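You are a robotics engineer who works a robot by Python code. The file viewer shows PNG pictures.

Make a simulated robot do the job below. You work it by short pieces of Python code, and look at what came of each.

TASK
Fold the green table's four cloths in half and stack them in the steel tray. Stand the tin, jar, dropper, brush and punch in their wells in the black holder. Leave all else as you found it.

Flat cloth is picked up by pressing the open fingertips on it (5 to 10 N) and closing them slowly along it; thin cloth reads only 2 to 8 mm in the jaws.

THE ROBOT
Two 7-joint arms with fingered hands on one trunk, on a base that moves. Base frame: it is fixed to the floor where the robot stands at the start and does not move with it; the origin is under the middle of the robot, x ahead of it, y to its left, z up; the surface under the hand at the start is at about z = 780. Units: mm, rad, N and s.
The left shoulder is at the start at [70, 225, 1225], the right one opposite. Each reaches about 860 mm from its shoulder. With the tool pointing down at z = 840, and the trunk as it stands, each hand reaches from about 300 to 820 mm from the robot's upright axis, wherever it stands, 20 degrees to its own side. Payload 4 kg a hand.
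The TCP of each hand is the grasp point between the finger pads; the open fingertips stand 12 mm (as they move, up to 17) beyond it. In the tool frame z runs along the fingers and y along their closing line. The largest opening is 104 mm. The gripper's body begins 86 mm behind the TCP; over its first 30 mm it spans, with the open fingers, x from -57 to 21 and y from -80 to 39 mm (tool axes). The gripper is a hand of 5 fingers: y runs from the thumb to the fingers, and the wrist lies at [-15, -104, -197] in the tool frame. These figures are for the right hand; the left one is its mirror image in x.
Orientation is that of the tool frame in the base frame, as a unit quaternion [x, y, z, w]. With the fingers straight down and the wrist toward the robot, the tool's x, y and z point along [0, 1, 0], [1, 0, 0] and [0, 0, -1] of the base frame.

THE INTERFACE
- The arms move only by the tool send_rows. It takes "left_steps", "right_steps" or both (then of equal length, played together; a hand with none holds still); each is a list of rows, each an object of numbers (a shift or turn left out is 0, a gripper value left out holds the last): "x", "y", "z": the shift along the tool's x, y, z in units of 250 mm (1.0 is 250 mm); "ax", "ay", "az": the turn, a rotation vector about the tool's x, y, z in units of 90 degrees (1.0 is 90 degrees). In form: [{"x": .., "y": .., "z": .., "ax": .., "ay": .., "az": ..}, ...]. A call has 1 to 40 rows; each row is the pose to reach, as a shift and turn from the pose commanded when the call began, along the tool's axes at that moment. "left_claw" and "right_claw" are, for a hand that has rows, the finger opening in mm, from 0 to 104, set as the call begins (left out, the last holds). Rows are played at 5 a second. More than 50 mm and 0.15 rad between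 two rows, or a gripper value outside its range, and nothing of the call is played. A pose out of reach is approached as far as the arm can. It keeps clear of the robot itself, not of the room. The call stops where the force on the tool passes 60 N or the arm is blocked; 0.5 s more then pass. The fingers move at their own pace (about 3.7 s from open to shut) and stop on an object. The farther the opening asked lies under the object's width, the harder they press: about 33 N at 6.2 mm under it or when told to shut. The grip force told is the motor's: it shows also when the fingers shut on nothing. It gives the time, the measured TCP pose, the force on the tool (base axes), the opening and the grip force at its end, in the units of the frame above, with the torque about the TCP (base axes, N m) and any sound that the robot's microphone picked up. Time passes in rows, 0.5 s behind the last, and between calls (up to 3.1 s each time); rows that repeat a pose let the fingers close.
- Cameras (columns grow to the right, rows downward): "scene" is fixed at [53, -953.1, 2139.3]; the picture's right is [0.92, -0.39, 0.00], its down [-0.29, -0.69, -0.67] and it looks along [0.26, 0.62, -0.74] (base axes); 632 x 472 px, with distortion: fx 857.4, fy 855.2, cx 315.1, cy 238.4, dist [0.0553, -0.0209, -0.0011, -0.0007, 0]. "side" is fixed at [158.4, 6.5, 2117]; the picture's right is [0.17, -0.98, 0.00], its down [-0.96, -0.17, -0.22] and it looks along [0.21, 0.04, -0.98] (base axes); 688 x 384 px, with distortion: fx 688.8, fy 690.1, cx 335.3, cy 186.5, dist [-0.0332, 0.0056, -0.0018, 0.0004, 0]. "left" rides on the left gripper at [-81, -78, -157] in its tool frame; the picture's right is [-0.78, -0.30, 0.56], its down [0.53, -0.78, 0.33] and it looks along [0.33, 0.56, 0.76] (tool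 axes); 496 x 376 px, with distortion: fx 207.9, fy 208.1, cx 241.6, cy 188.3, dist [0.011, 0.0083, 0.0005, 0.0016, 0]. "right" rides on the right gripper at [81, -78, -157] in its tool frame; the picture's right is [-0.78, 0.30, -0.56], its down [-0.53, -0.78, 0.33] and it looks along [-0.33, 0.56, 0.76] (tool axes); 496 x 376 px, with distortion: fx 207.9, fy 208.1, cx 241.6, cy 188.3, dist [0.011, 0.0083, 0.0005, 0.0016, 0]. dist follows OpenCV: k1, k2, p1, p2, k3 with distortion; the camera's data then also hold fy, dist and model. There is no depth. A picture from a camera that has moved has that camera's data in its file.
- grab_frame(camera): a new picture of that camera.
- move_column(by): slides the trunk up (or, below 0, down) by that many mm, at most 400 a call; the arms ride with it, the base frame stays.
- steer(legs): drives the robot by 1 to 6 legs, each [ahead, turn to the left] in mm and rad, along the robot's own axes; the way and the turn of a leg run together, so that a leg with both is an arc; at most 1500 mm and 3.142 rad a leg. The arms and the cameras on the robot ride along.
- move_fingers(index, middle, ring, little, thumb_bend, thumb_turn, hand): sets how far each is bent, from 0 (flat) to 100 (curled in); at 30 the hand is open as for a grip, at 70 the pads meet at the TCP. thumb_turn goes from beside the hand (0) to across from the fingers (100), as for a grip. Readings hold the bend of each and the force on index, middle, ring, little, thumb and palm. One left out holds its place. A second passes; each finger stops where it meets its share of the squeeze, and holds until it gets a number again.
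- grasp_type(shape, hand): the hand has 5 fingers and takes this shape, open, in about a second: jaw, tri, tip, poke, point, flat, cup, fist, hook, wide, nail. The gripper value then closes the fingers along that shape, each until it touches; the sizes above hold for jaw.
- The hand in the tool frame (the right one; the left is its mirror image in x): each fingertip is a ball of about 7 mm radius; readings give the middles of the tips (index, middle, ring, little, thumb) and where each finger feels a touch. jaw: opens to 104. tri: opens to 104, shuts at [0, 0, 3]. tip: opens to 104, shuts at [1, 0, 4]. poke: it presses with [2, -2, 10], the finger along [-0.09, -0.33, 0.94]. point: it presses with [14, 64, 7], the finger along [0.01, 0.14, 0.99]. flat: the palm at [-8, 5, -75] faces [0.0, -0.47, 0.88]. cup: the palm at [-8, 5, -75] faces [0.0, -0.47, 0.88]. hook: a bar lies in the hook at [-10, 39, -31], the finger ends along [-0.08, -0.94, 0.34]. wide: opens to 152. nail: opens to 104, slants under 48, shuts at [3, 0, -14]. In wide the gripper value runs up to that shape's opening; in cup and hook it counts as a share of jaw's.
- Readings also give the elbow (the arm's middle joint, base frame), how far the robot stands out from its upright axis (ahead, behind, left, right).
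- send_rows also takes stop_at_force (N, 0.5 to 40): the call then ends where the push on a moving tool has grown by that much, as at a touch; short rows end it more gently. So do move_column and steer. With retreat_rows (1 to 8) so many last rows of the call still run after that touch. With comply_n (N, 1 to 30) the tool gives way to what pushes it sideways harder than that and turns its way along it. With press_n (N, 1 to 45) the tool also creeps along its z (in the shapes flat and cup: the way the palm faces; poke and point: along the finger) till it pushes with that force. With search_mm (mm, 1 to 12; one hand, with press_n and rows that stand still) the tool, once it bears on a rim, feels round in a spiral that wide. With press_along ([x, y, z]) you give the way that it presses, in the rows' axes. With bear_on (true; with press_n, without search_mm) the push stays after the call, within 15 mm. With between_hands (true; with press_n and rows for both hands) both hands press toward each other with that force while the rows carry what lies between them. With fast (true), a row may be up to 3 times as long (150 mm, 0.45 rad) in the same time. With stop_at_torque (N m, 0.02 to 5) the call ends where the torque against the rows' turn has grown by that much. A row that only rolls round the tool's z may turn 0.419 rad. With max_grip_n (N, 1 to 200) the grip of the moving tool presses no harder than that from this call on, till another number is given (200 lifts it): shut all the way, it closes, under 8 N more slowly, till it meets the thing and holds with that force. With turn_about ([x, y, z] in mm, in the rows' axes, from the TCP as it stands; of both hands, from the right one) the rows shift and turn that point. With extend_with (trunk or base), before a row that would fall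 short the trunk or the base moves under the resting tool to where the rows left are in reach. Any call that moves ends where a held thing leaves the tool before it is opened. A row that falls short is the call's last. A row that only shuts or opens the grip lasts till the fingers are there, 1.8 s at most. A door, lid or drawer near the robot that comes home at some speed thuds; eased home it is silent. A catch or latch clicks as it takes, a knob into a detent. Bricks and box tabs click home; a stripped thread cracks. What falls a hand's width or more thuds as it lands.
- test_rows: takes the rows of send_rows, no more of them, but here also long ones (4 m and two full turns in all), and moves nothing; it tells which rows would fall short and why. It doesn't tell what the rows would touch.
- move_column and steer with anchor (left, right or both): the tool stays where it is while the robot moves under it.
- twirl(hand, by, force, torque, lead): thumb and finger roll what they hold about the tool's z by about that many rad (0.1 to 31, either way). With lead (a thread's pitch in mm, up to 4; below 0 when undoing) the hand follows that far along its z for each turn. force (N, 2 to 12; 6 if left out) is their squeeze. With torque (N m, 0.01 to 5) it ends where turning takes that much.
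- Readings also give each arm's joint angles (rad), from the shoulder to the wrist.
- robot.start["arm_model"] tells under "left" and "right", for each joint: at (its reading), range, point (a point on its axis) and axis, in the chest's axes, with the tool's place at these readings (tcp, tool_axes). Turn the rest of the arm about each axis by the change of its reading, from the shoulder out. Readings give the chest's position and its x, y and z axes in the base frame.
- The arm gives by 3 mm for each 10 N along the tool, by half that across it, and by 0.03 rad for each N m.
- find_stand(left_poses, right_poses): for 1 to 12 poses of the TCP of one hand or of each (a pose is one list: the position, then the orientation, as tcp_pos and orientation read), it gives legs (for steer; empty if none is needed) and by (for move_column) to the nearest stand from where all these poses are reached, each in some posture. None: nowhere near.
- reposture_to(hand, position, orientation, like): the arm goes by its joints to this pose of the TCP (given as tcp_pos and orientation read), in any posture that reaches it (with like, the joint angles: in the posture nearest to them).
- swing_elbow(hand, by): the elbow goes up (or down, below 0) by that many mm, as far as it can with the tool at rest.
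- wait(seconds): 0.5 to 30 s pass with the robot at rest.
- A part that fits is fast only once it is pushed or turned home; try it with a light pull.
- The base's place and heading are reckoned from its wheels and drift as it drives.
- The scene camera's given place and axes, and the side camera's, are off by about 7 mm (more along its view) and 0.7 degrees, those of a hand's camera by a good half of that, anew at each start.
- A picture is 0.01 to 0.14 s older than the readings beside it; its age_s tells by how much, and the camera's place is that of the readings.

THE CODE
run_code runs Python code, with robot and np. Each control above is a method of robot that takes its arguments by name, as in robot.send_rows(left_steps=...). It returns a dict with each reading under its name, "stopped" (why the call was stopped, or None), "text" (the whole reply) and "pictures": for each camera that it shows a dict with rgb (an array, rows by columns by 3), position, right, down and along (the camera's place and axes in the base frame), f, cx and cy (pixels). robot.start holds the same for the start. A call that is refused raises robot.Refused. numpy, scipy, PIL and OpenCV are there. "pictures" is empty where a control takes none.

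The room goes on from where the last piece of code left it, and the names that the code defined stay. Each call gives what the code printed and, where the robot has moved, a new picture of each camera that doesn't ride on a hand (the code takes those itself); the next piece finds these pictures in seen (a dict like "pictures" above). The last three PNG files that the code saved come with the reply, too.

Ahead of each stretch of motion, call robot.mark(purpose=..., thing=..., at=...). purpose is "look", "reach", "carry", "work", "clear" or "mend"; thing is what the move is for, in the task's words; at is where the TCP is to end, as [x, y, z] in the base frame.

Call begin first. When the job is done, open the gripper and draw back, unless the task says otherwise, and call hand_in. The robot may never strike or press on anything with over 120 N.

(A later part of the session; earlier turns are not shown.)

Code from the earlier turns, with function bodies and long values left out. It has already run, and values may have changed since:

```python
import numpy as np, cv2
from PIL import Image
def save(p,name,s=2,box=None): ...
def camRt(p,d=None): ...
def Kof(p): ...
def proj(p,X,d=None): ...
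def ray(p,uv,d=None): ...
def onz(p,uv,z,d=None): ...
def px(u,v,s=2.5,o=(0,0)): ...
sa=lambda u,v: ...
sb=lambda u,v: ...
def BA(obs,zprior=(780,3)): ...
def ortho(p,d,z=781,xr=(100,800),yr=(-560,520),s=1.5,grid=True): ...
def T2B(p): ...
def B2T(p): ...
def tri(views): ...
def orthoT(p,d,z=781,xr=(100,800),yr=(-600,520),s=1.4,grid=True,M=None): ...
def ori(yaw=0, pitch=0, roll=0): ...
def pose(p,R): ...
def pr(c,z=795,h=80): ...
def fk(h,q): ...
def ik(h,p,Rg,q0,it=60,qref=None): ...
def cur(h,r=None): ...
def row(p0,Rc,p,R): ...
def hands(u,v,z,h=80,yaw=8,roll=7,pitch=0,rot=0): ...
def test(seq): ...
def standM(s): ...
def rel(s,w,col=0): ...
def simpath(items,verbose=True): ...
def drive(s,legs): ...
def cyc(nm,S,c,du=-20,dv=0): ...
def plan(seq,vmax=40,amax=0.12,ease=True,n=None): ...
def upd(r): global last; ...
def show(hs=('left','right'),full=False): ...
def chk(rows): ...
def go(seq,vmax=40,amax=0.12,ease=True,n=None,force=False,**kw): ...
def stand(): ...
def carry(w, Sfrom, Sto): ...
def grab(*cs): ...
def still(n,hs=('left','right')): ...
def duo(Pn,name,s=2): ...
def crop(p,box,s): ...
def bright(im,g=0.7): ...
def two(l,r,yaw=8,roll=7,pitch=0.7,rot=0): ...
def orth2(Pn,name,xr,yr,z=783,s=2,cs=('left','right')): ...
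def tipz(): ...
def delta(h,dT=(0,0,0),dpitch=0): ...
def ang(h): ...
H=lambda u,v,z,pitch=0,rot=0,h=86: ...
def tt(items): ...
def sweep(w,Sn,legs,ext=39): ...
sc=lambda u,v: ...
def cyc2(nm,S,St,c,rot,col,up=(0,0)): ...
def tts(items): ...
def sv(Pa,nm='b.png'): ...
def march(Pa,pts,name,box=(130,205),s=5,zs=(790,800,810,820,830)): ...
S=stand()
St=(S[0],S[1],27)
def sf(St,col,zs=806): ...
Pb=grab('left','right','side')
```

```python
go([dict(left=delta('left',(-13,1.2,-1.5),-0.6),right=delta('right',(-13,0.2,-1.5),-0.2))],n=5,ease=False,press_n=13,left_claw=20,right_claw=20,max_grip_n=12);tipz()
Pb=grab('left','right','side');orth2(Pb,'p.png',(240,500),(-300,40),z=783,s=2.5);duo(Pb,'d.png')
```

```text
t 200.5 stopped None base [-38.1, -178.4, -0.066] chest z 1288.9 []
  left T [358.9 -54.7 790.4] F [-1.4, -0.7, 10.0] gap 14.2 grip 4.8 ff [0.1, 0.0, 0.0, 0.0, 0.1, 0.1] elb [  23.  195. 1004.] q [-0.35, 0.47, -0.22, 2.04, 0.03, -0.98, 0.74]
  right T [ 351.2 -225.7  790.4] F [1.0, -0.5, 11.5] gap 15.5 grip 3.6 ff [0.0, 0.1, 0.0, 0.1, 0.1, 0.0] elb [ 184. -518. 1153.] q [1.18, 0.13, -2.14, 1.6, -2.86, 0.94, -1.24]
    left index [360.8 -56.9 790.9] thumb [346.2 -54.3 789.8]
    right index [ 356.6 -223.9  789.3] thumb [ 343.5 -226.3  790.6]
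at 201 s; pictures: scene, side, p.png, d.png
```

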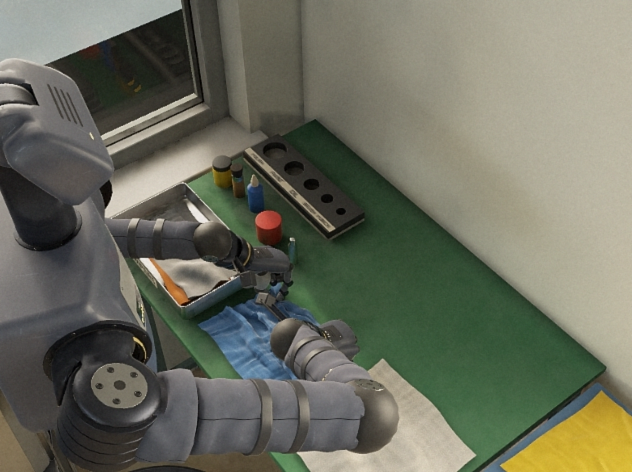

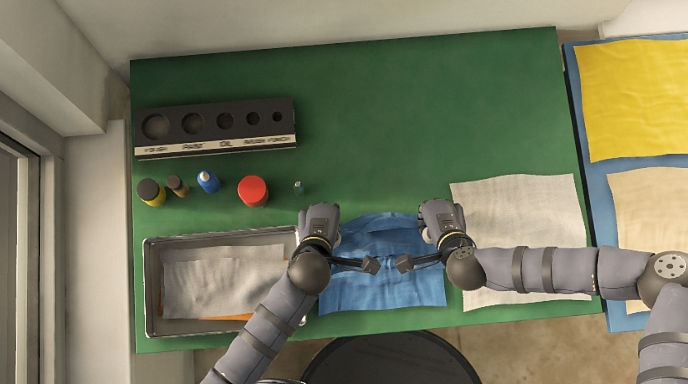

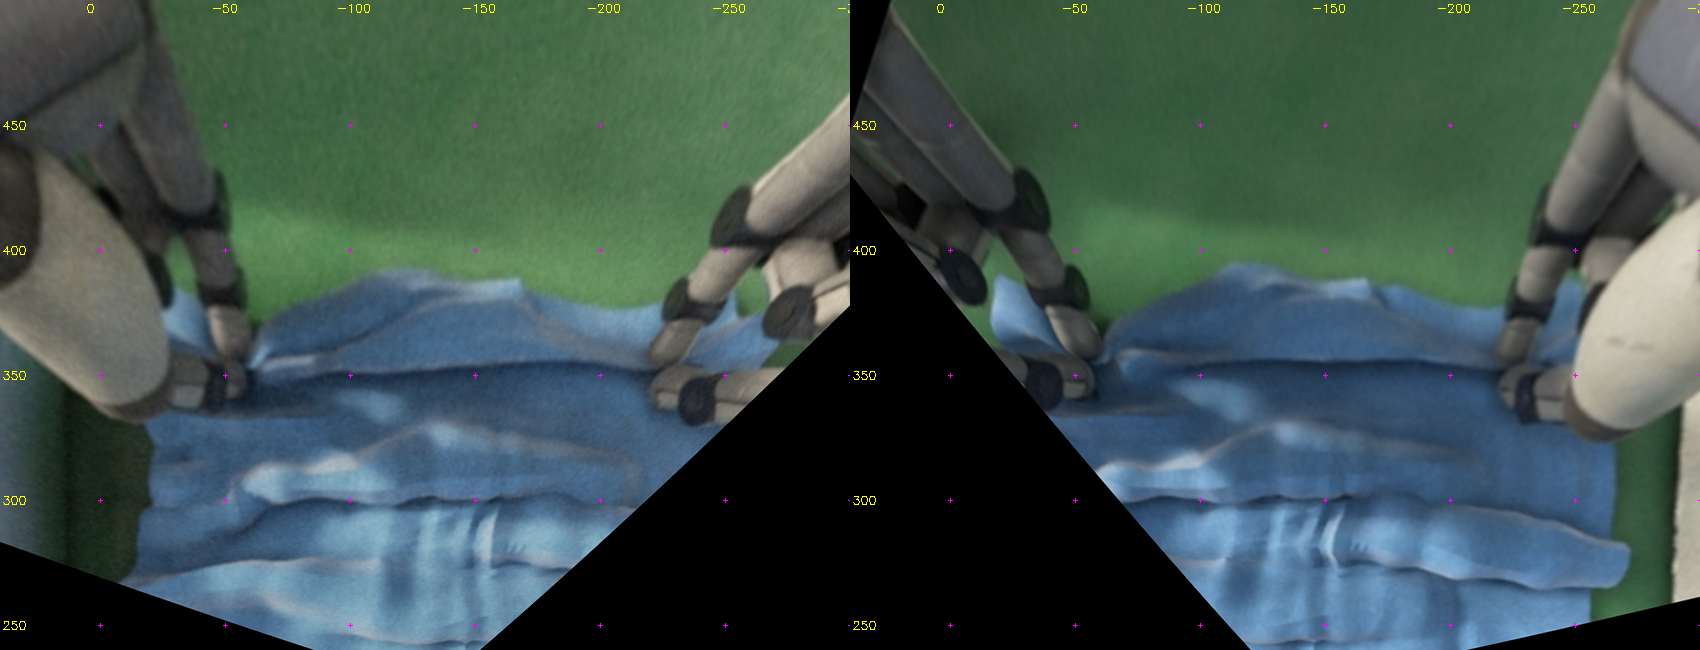

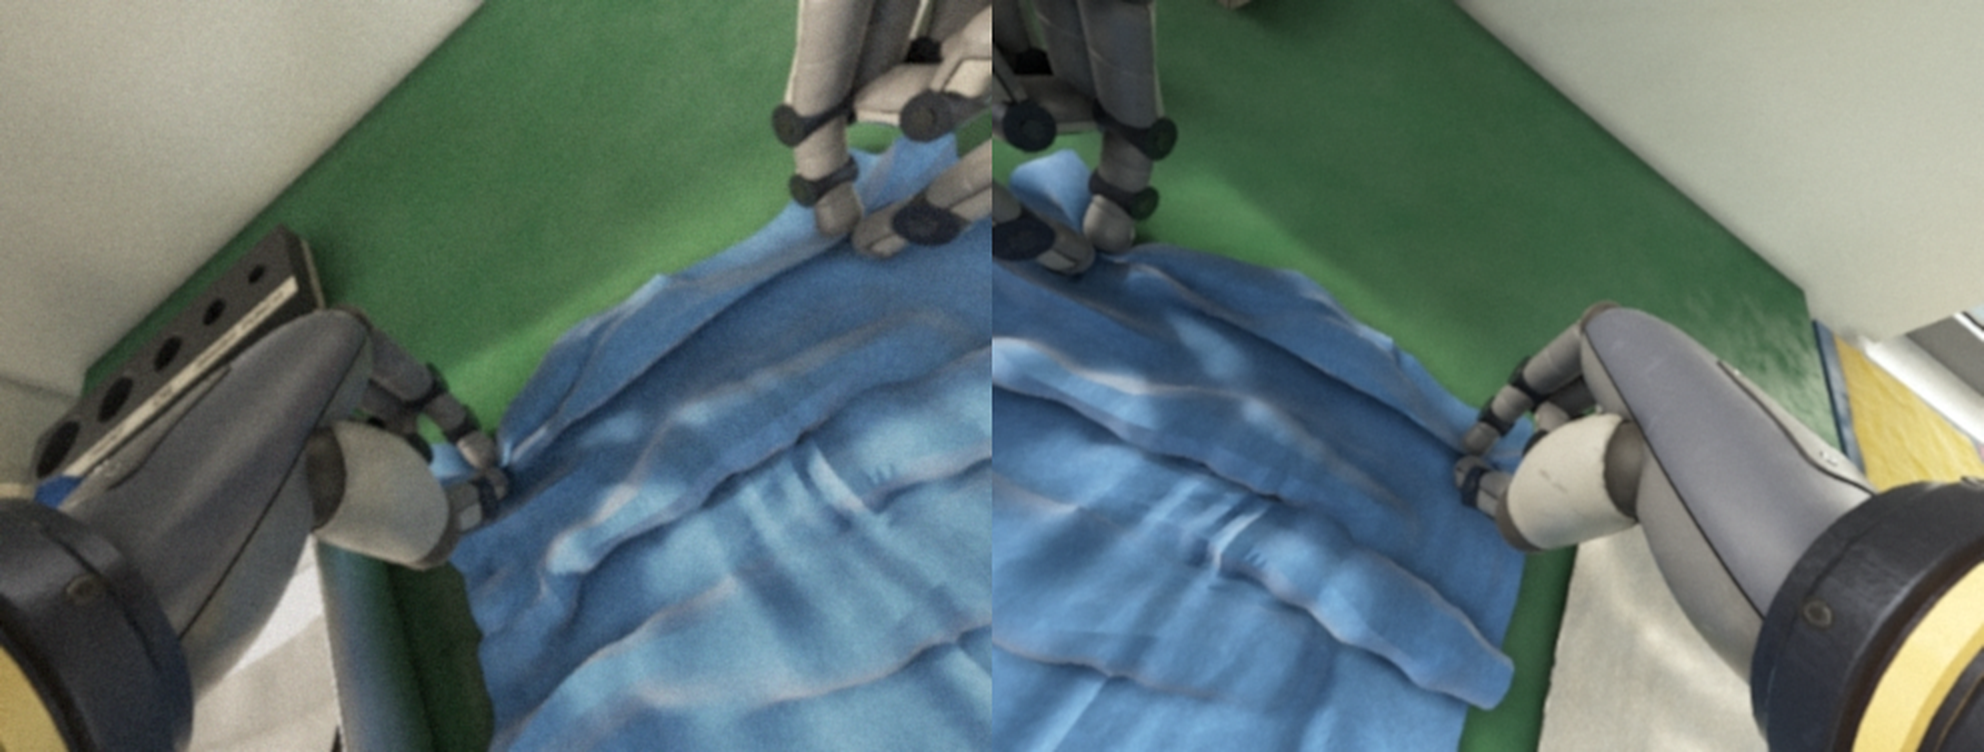

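```python
Pb=grab('left','right');duo(Pb,'c.png')
r=upd(robot.send_rows(**still(4),left_claw=0,right_claw=0,max_grip_n=10,press_n=6));show();tipz()
robot.mark(purpose='carry',thing='blue cloth',at=[float(x) for x in T2B([355,-141,835])])
go([dict(left=delta('left',(0,0,40)),right=delta('right',(3,0,40)))],vmax=14)
Pb=grab('left','right','side');duo(Pb,'d.png')
```

```text
t 203.2 stopped None base [-38.2, -178.4, -0.066] chest z 1288.8 []
  left T [359.2 -54.5 790.8] F [-1.2, -1.8, 5.6] gap 5.6 grip 9.9 ff [0.0, 0.1, 0.0, 0.0, 0.1, 0.0] elb [  22.  195. 1004.] q [-0.35, 0.47, -0.22, 2.04, 0.03, -0.98, 0.74]
  right T [ 351.1 -225.6  791.5] F [0.7, 0.8, 6.3] gap 9.2 grip 10.1 ff [0.0, 0.1, 0.0, 0.0, 0.1, 0.0] elb [ 185. -519. 1154.] q [1.18, 0.13, -2.14, 1.61, -2.86, 0.94, -1.24]
    left index [358.4 -56.7 789.2] thumb [349.8 -53.  790. ]
    right index [ 358.3 -224.1  788.6] thumb [ 343.4 -226.2  789.9]
t 204.2 stopped stopped in row 4 (left hand): the held thing left the tool; the commanded pose is now the measured one base [-38.2, -178.4, -0.066] chest z 1288.8 []
  left T [359.4 -54.  816. ] F [0.6, -0.8, -0.6] gap 0.0 grip 0.8 ff [0.1, 0.0, 0.0, 0.0, 0.0, 0.0] elb [  25.  200. 1006.] q [-0.35, 0.48, -0.2, 2.12, 0.05, -1.06, 0.73]
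  right T [ 353.8 -226.7  816.7] F [-0.3, -0.1, 0.4] gap 9.2 grip 9.8 ff [0.0, 0.1, 0.0, 0.0, 0.0, 0.0] elb [ 189. -526. 1171.] q [1.24, 0.15, -2.12, 1.68, -2.8, 0.97, -1.26]
at 204 s; pictures: scene, side, c.png, d.png
```

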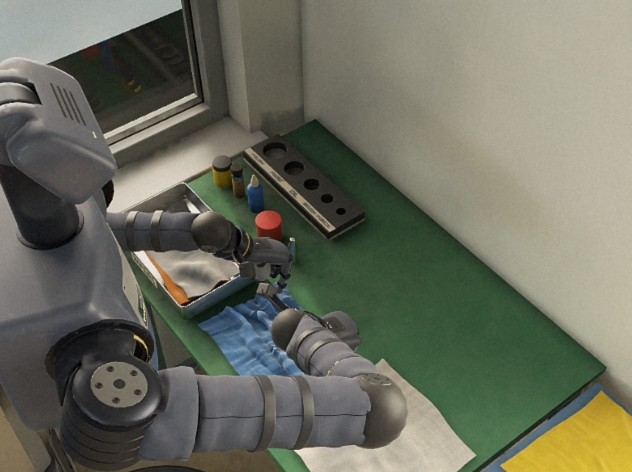

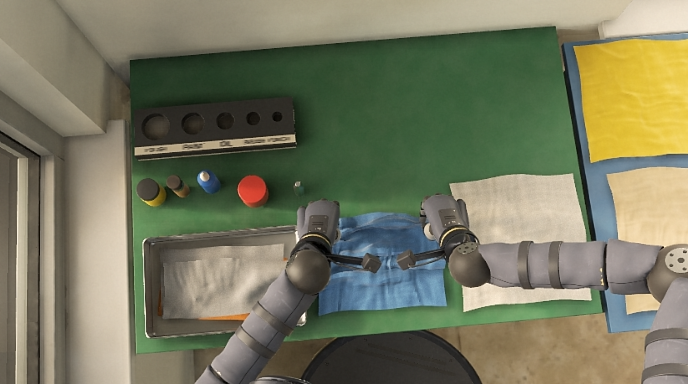

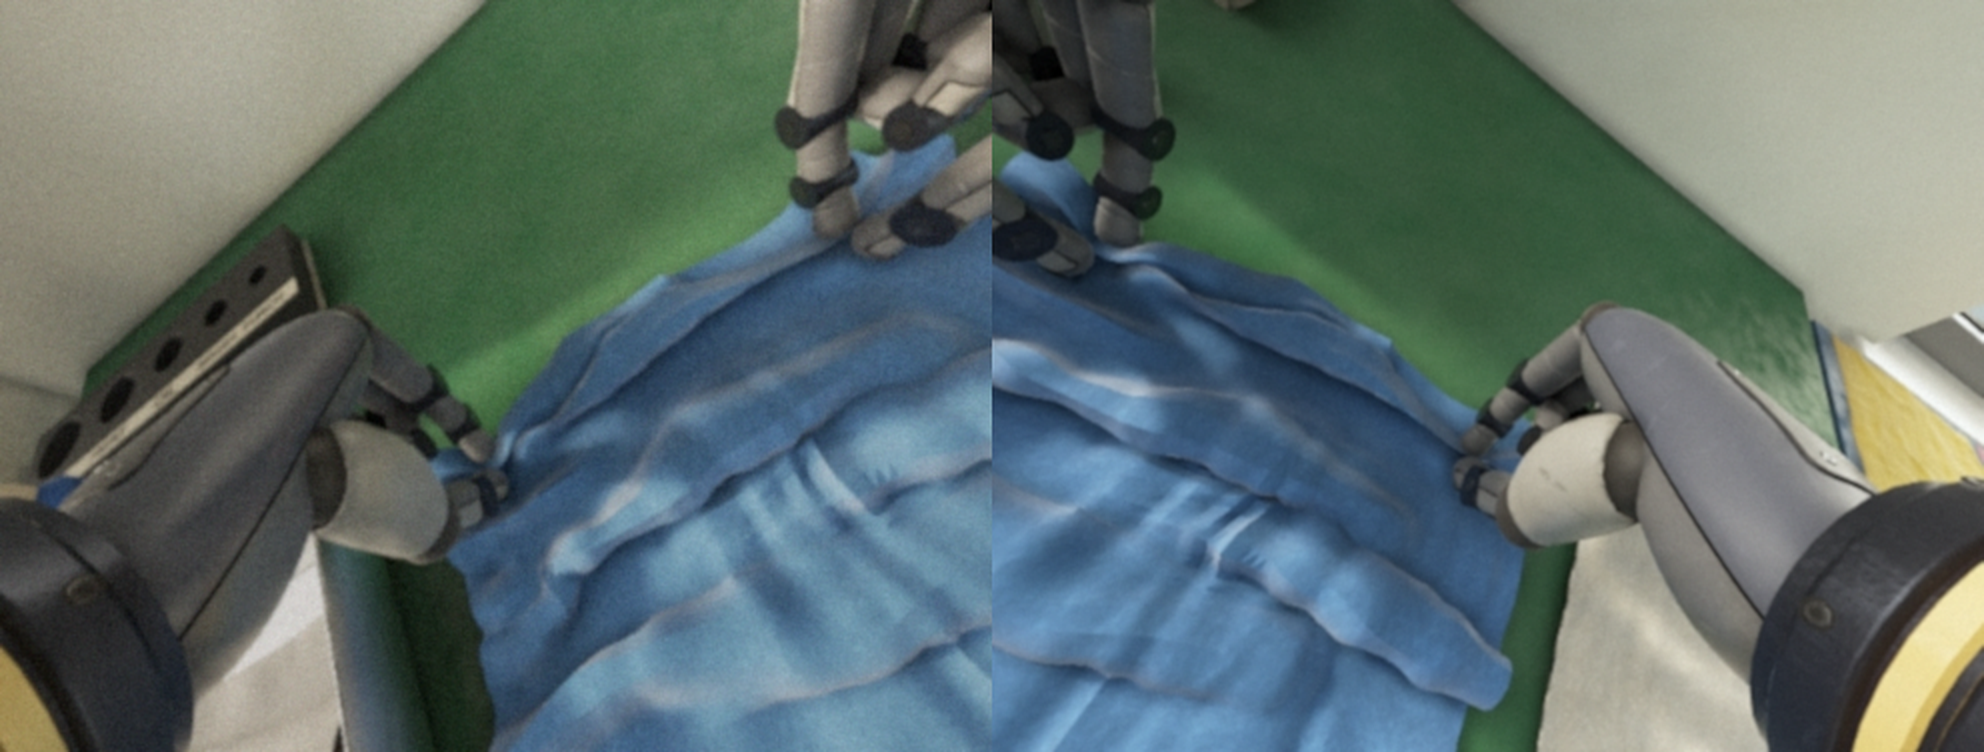

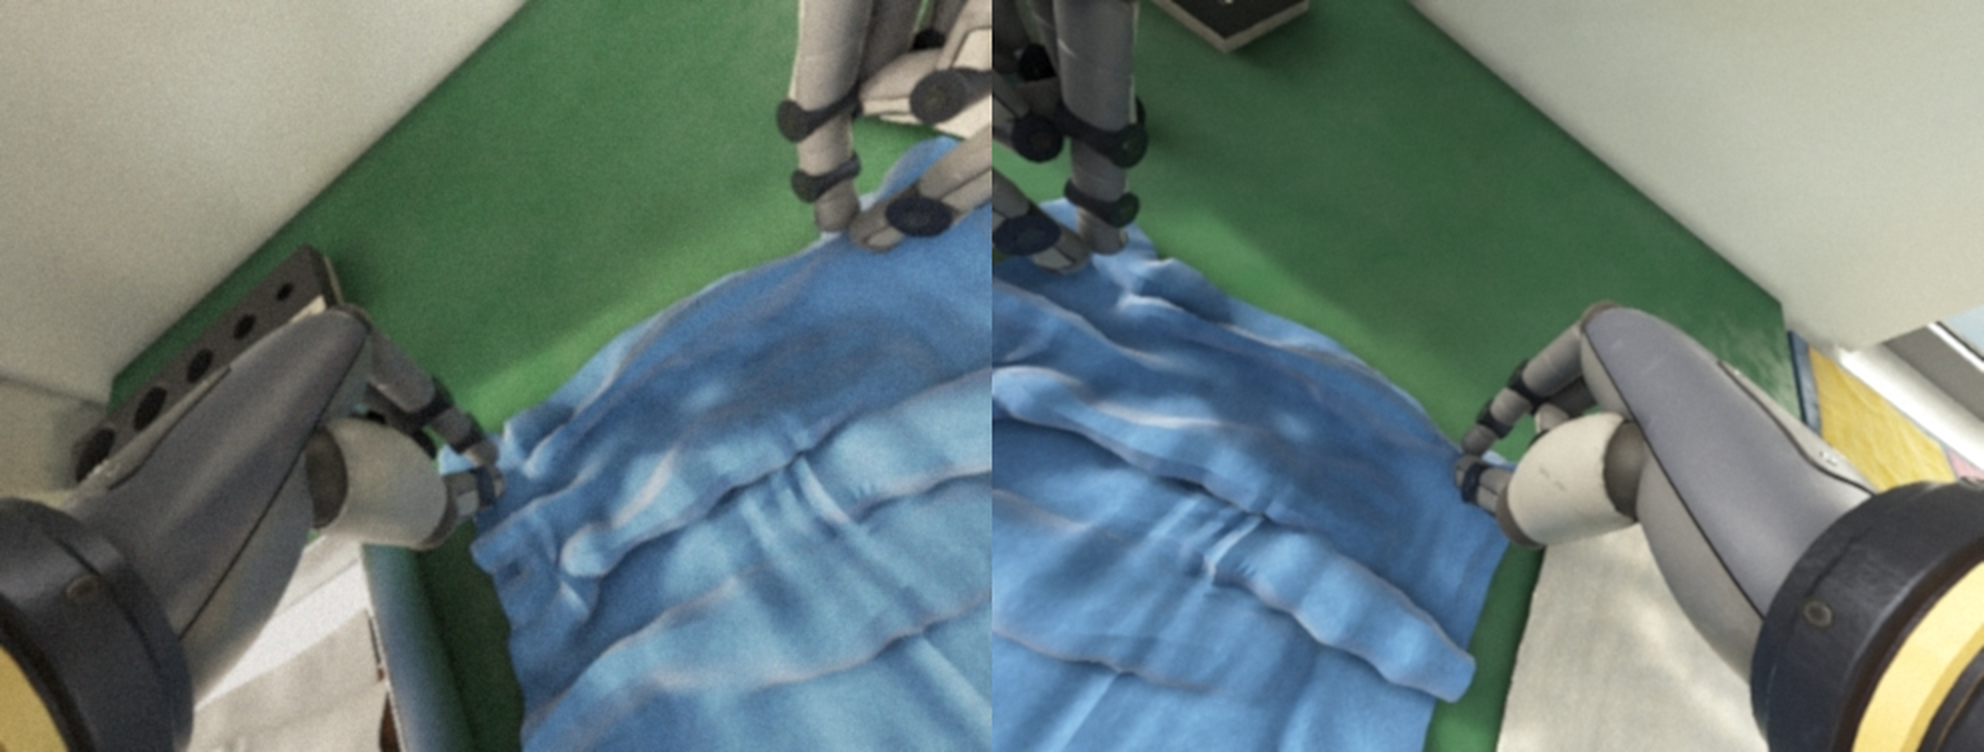

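```python
Pb=grab('left','right','side','scene');tipz()
orth2(Pb,'p.png',(250,430),(-180,20),z=787,s=4.5)
Image.fromarray(np.hstack([crop(Pb['left'],(190,170,340,320),6),crop(Pb['right'],(0,70,150,220),6)])).save('d.png')
save(Pb['scene'],'a.png',9,(220,250,340,350))
```

```text
left index [361.7 -56.8 812.3] thumb [350.1 -51.9 812.4]
    right index [ 361.  -225.2  813.8] thumb [ 346.1 -227.3  815.1]
at 204 s; pictures: p.png, d.png, a.png
```

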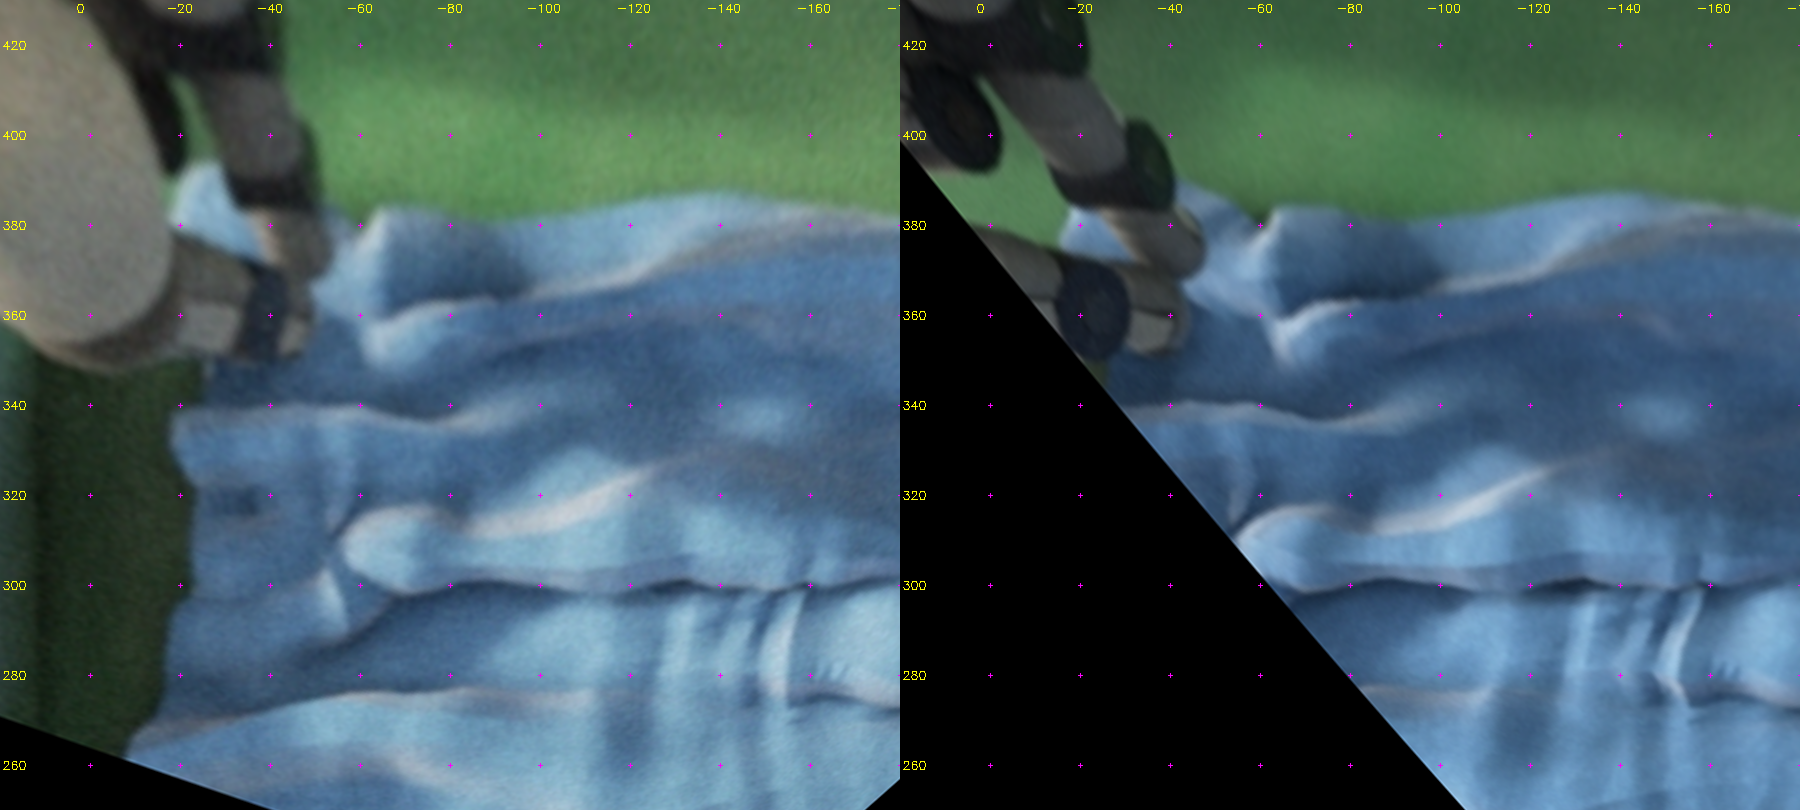

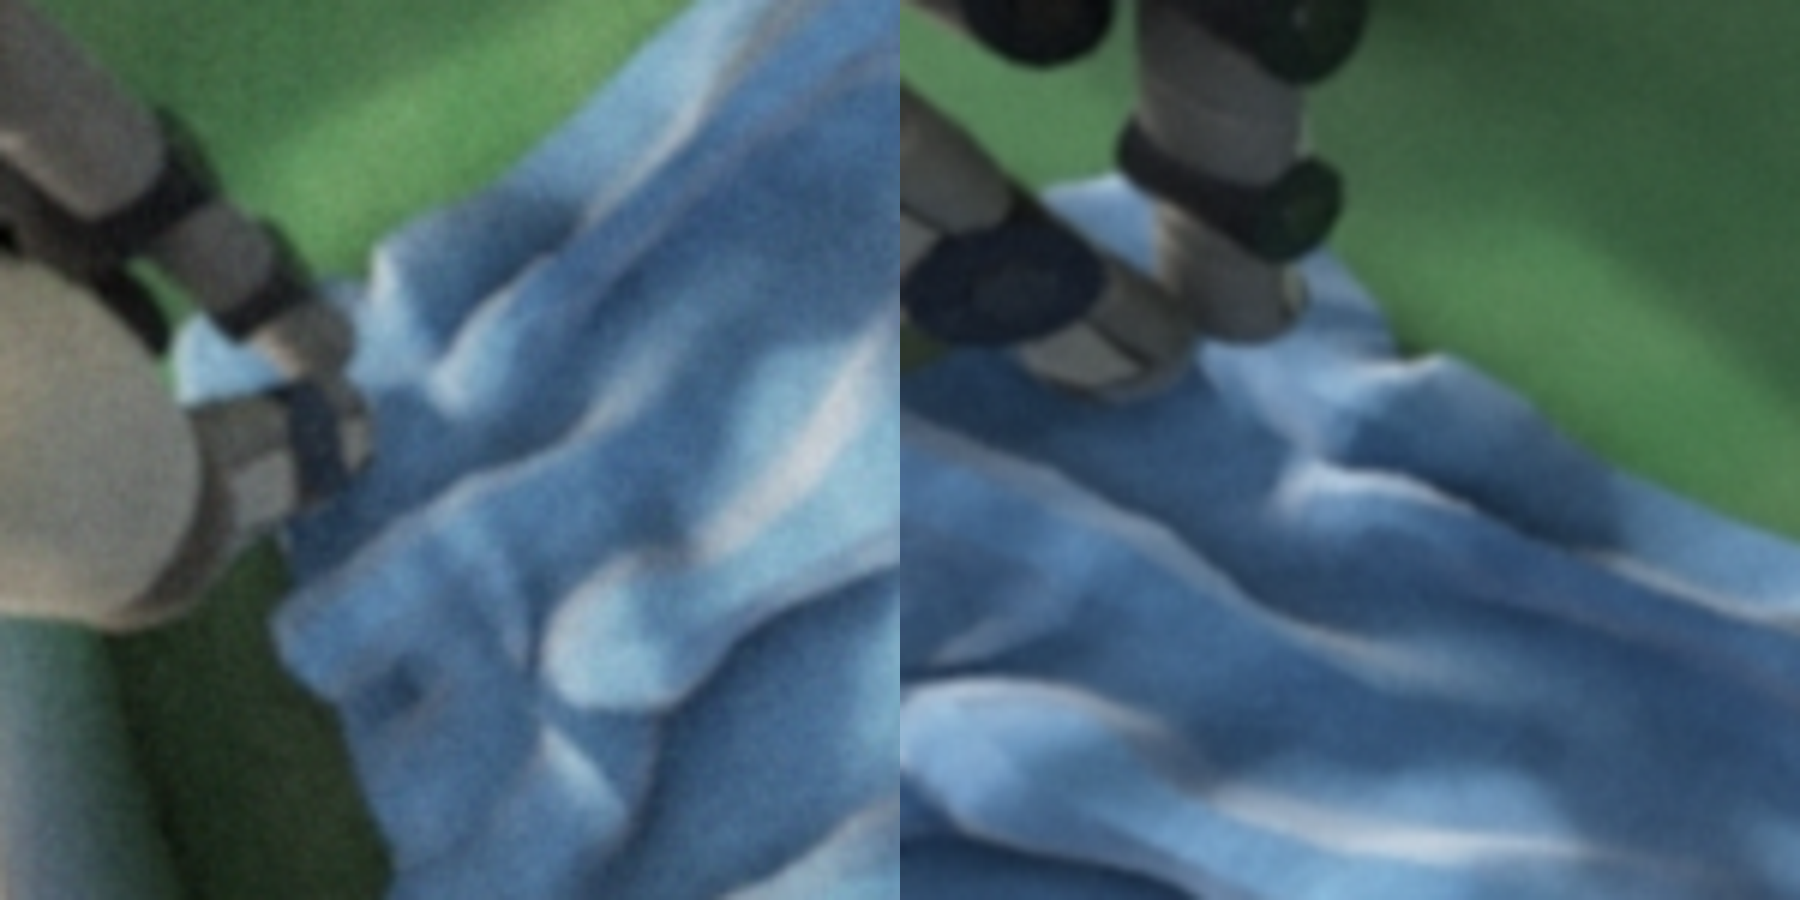

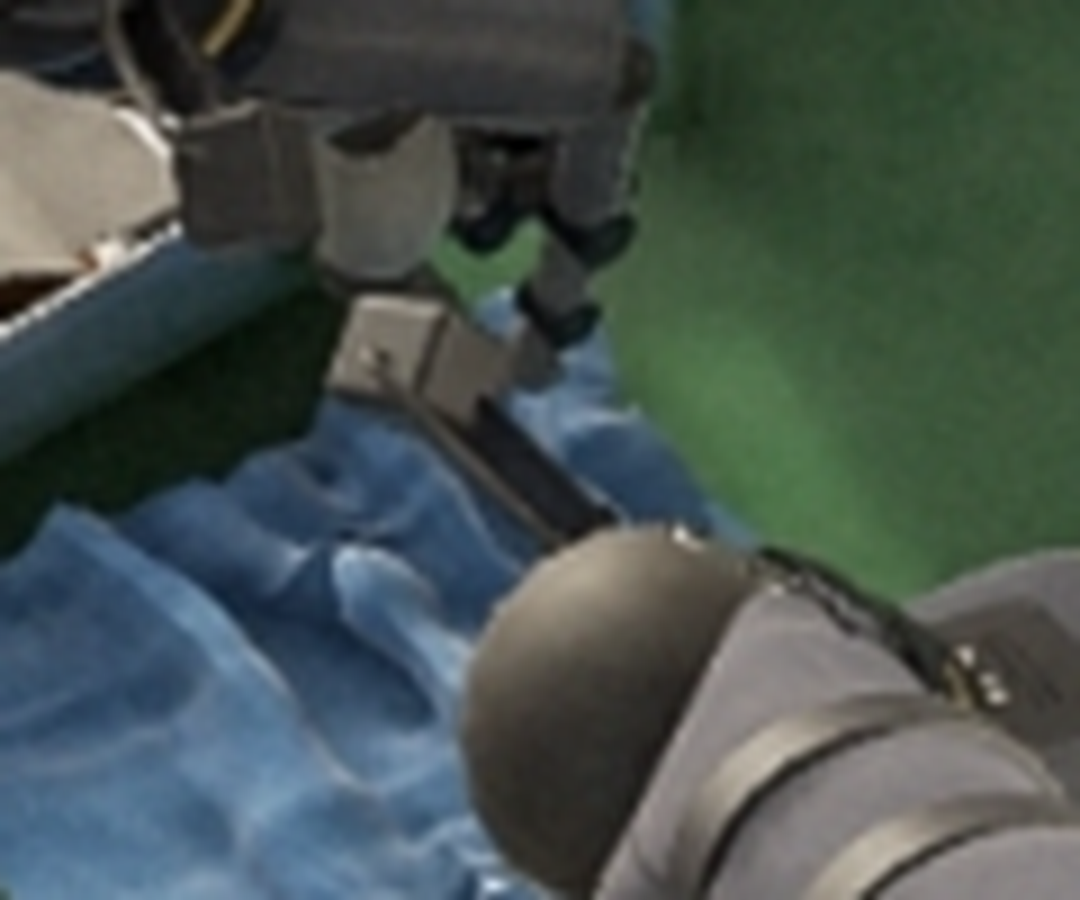

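```python
robot.mark(purpose='mend',thing='blue cloth',at=[float(x) for x in T2B([352,-48,792])])
go([dict(left=(T2B([352,-48,812]),ori(-6,0.2,-7))),dict(left=(T2B([352,-48,798]),ori(-6,0.2,-7)))],n=7,left_claw=42);tipz()
r=upd(robot.send_rows(**still(6,['left']),press_n=13));show();tipz();print(ang('left'))
Pb=grab('left','right');orth2(Pb,'p.png',(250,430),(-180,20),z=785,s=4.5)
```

```text
t 206.1 stopped None base [-38.2, -178.4, -0.066] chest z 1288.8 []
  left T [351.8 -47.7 798. ] F [0.8, -0.6, 1.5] gap 41.6 grip 0.2 ff [0.1, 0.0, 0.0, 0.0, 0.0, 0.0] elb [  13.  200. 1008.] q [-0.39, 0.48, -0.2, 2.09, 0.03, -1.0, 0.74]
    left index [379.8 -51.2 794.3] thumb [322.7 -43.9 794.9]
    right index [ 360.9 -225.1  813.8] thumb [ 346.  -227.2  815.1]
t 207.7 stopped None base [-38.2, -178.4, -0.066] chest z 1288.8 []
  left T [351.7 -49.7 791.7] F [-0.9, 1.0, 12.8] gap 43.6 grip 0.0 ff [0.0, 0.0, 0.0, 0.1, 0.2, 0.0] elb [  13.  196. 1006.] q [-0.38, 0.46, -0.2, 2.06, 0.02, -0.99, 0.74]
  right T [ 352.8 -226.6  816.9] F [0.3, 0.0, 0.2] gap 9.2 grip 10.0 ff [0.0, 0.0, 0.0, 0.0, 0.0, 0.0] elb [ 189. -526. 1171.] q [1.24, 0.15, -2.12, 1.68, -2.8, 0.97, -1.26]
    left index [379.6 -53.1 787.9] thumb [322.4 -45.6 788.2]
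    right index [ 360.  -225.1  814. ] thumb [ 345.1 -227.2  815.3]
[-5.89, -0.32, -7.05]
at 208 s; pictures: scene, side, p.png
```

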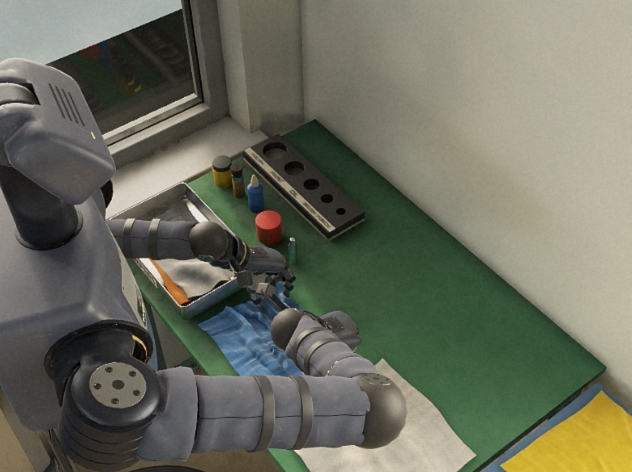

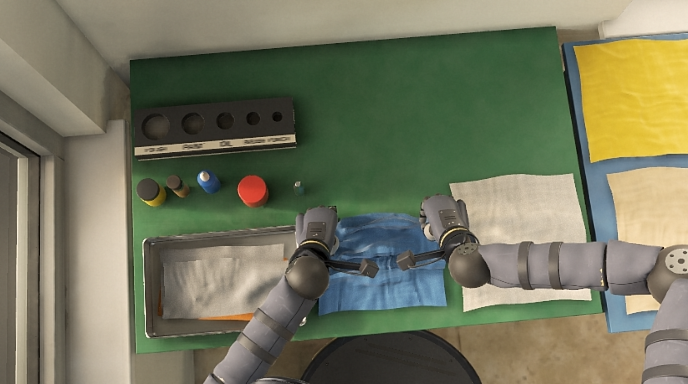

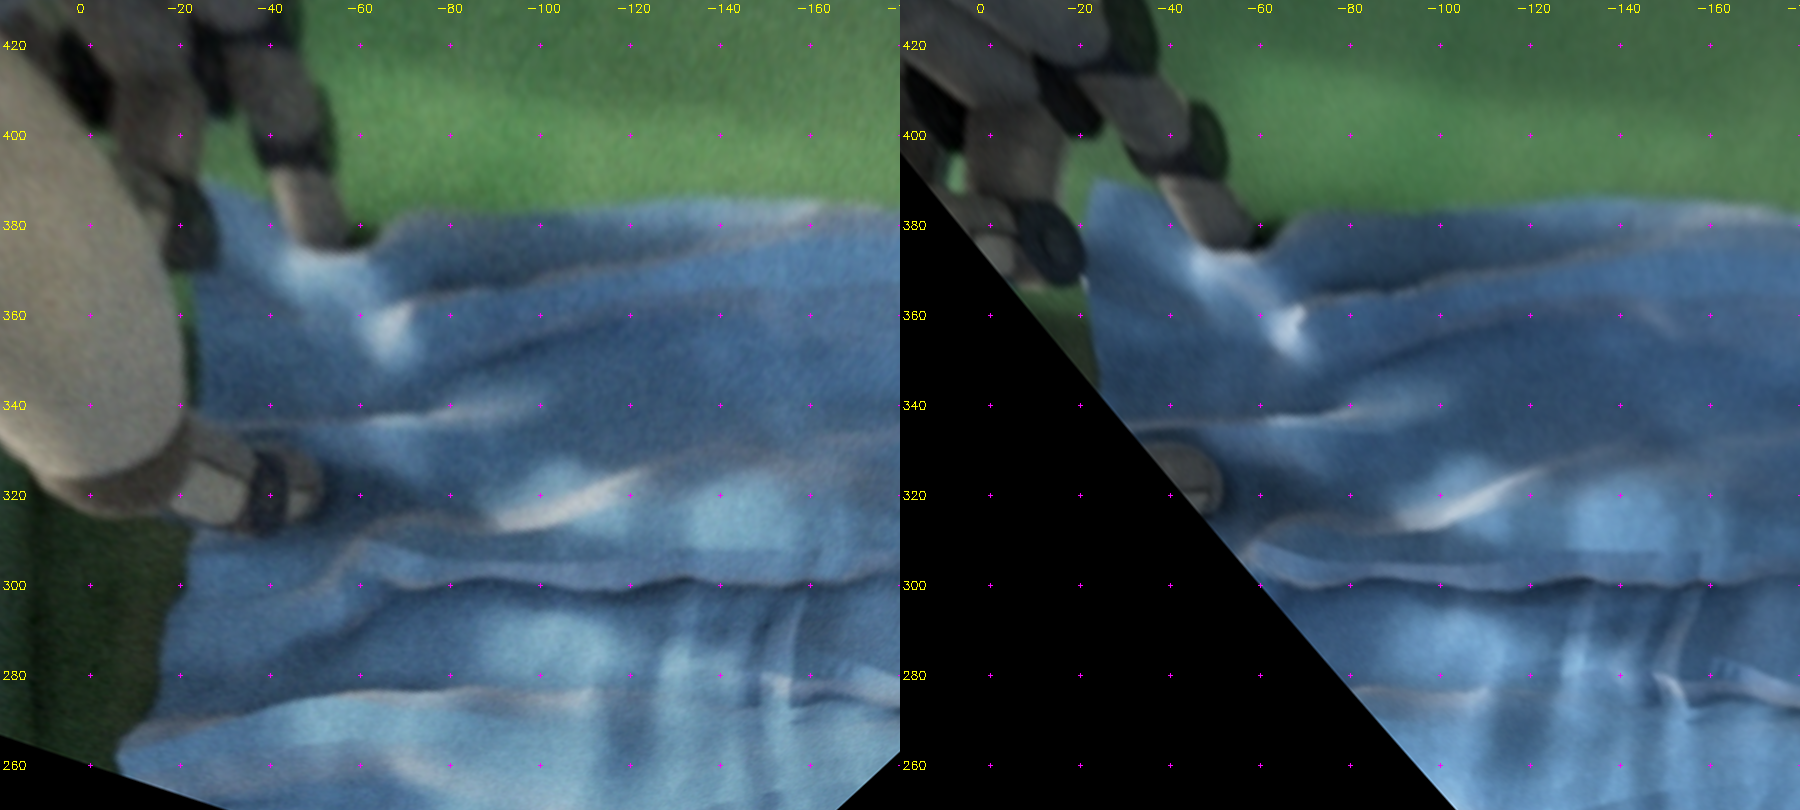

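```python
go([dict(left=delta('left',(-4,0.4,-1.5),0.4))],n=5,ease=False,press_n=13,left_claw=22,max_grip_n=11);tipz()
Pb=grab('left','right');orth2(Pb,'p.png',(250,430),(-180,20),z=785,s=4.5)
Image.fromarray(np.hstack([crop(Pb['left'],(190,170,340,320),6),crop(Pb['right'],(0,70,150,220),6)])).save('d.png')
```

```text
t 209.2 stopped None base [-38.2, -178.4, -0.066] chest z 1288.8 []
  left T [345.  -49.2 790.8] F [-6.6, -0.6, 12.2] gap 19.5 grip 4.1 ff [0.1, 0.0, 0.1, 0.0, 0.1, 0.0] elb [   7.  197. 1007.] q [-0.4, 0.46, -0.2, 2.07, 0.0, -0.98, 0.74]
    left index [349.3 -51.2 791.1] thumb [329.7 -47.8 788.9]
    right index [ 359.5 -225.2  814.6] thumb [ 344.6 -227.3  815.9]
at 209 s; pictures: scene, side, p.png, d.png
```

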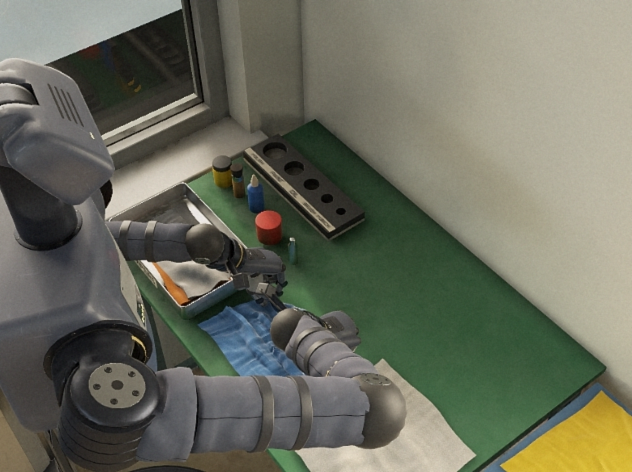

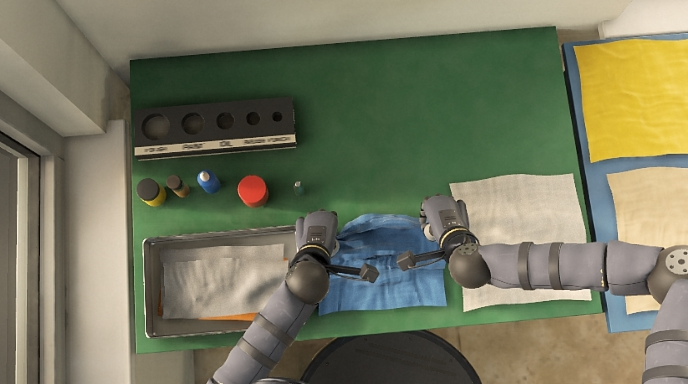

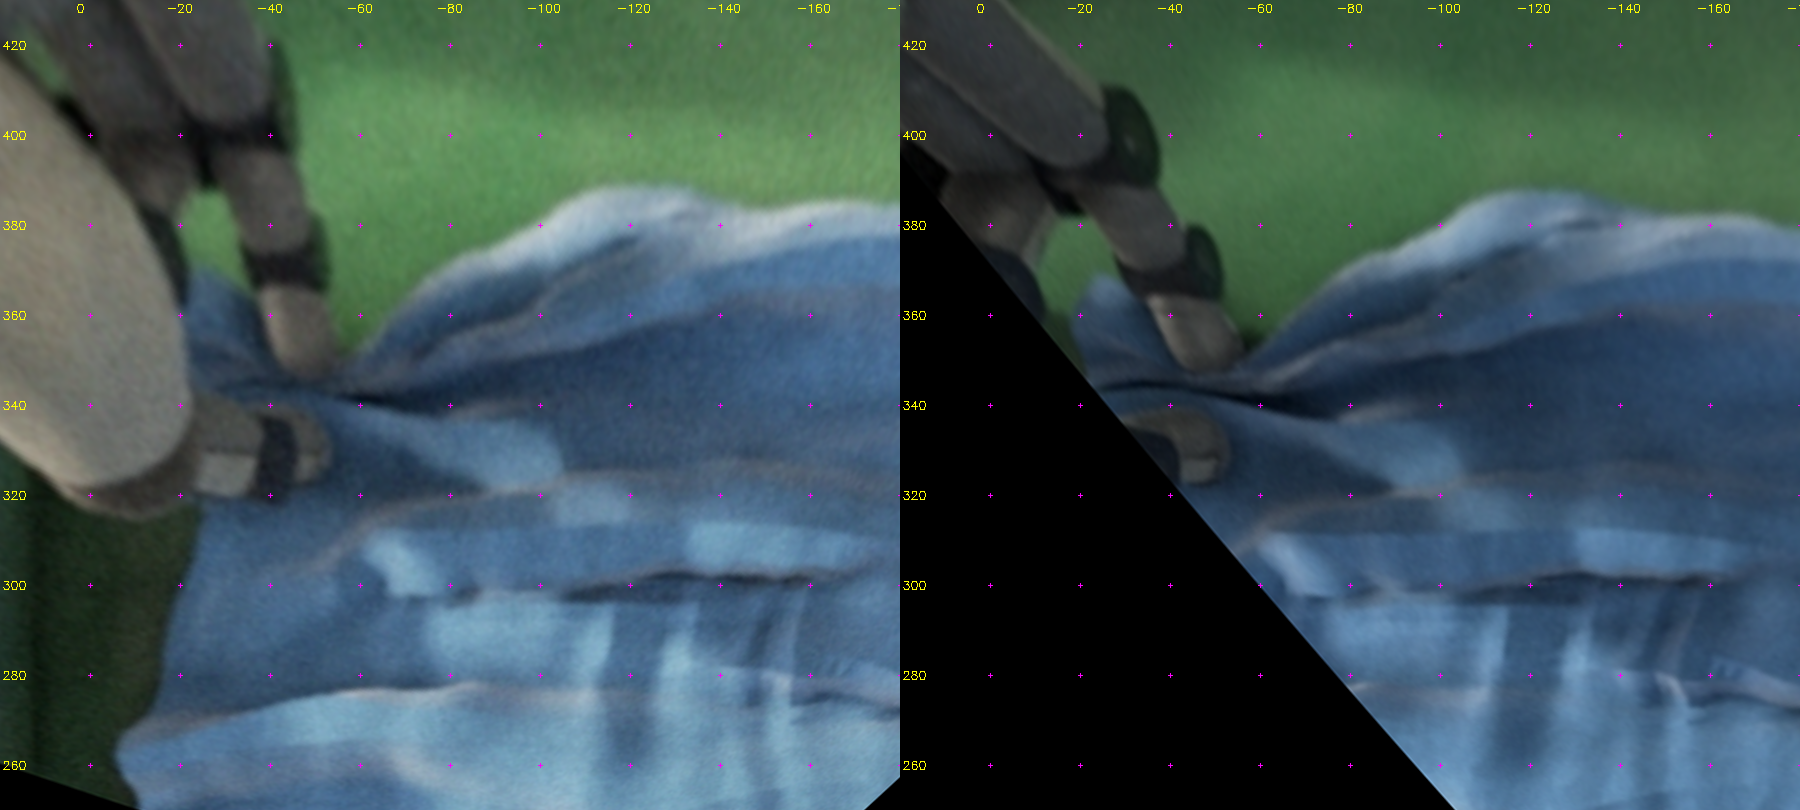

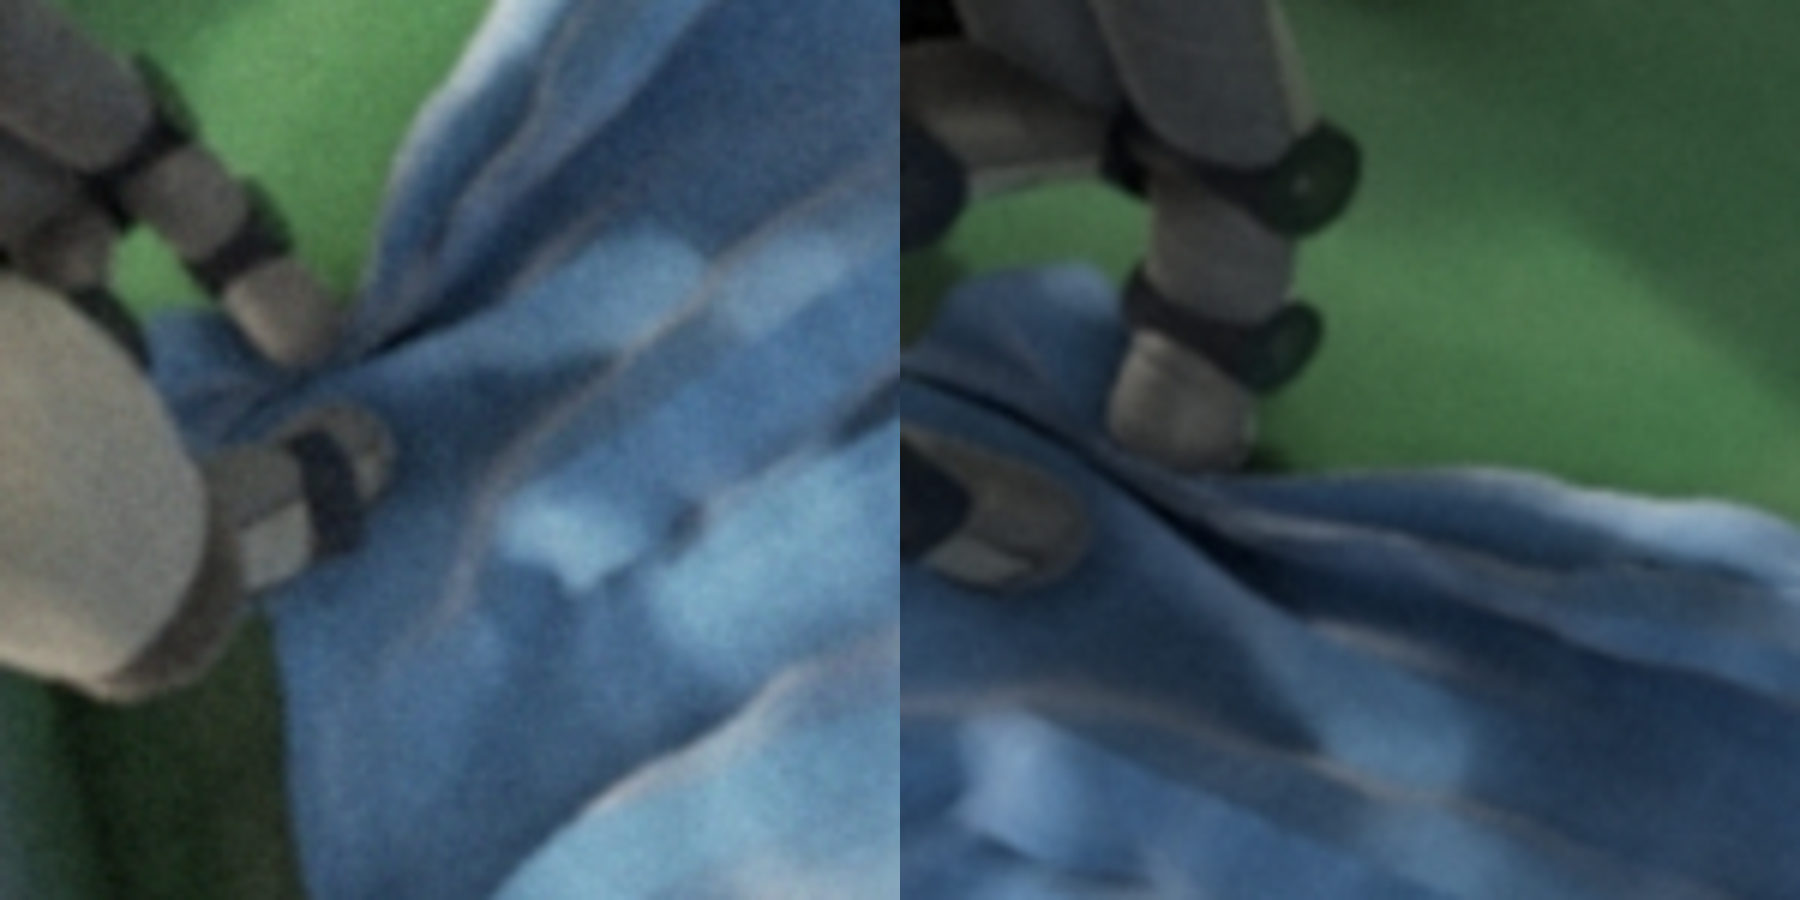

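```python
go([dict(left=delta('left',(0,0,-1)))],n=4,ease=False,press_n=10,left_claw=0,max_grip_n=11);tipz()
robot.mark(purpose='carry',thing='blue cloth',at=[float(x) for x in T2B([350,-52,830])])
go([dict(left=delta('left',(0,0,20))),dict(left=delta('left',(4,-2,40)))],vmax=12)
Pb=grab('left','right','side');duo(Pb,'d.png')
```

```text
t 212.3 stopped None base [-38.2, -178.4, -0.066] chest z 1288.8 []
  left T [346.8 -48.9 791.6] F [-2.2, 1.2, 11.2] gap 4.3 grip 10.9 ff [0.0, 0.0, 0.0, 0.0, 0.0, 0.0] elb [   7.  197. 1007.] q [-0.4, 0.46, -0.2, 2.07, 0.0, -0.97, 0.74]
    left index [346.  -51.2 789.4] thumb [330.1 -47.1 789.8]
    right index [ 359.9 -225.1  814.2] thumb [ 345.  -227.1  815.5]
t 214.0 stopped None base [-38.2, -178.4, -0.066] chest z 1288.8 []
  left T [351.8 -50.5 827.6] F [0.2, -1.2, -0.8] gap 4.3 grip 10.8 ff [0.0, 0.0, 0.0, 0.1, 0.0, 0.0] elb [  15.  201. 1009.] q [-0.39, 0.48, -0.18, 2.18, 0.04, -1.09, 0.74]
at 214 s; pictures: scene, side, d.png
```

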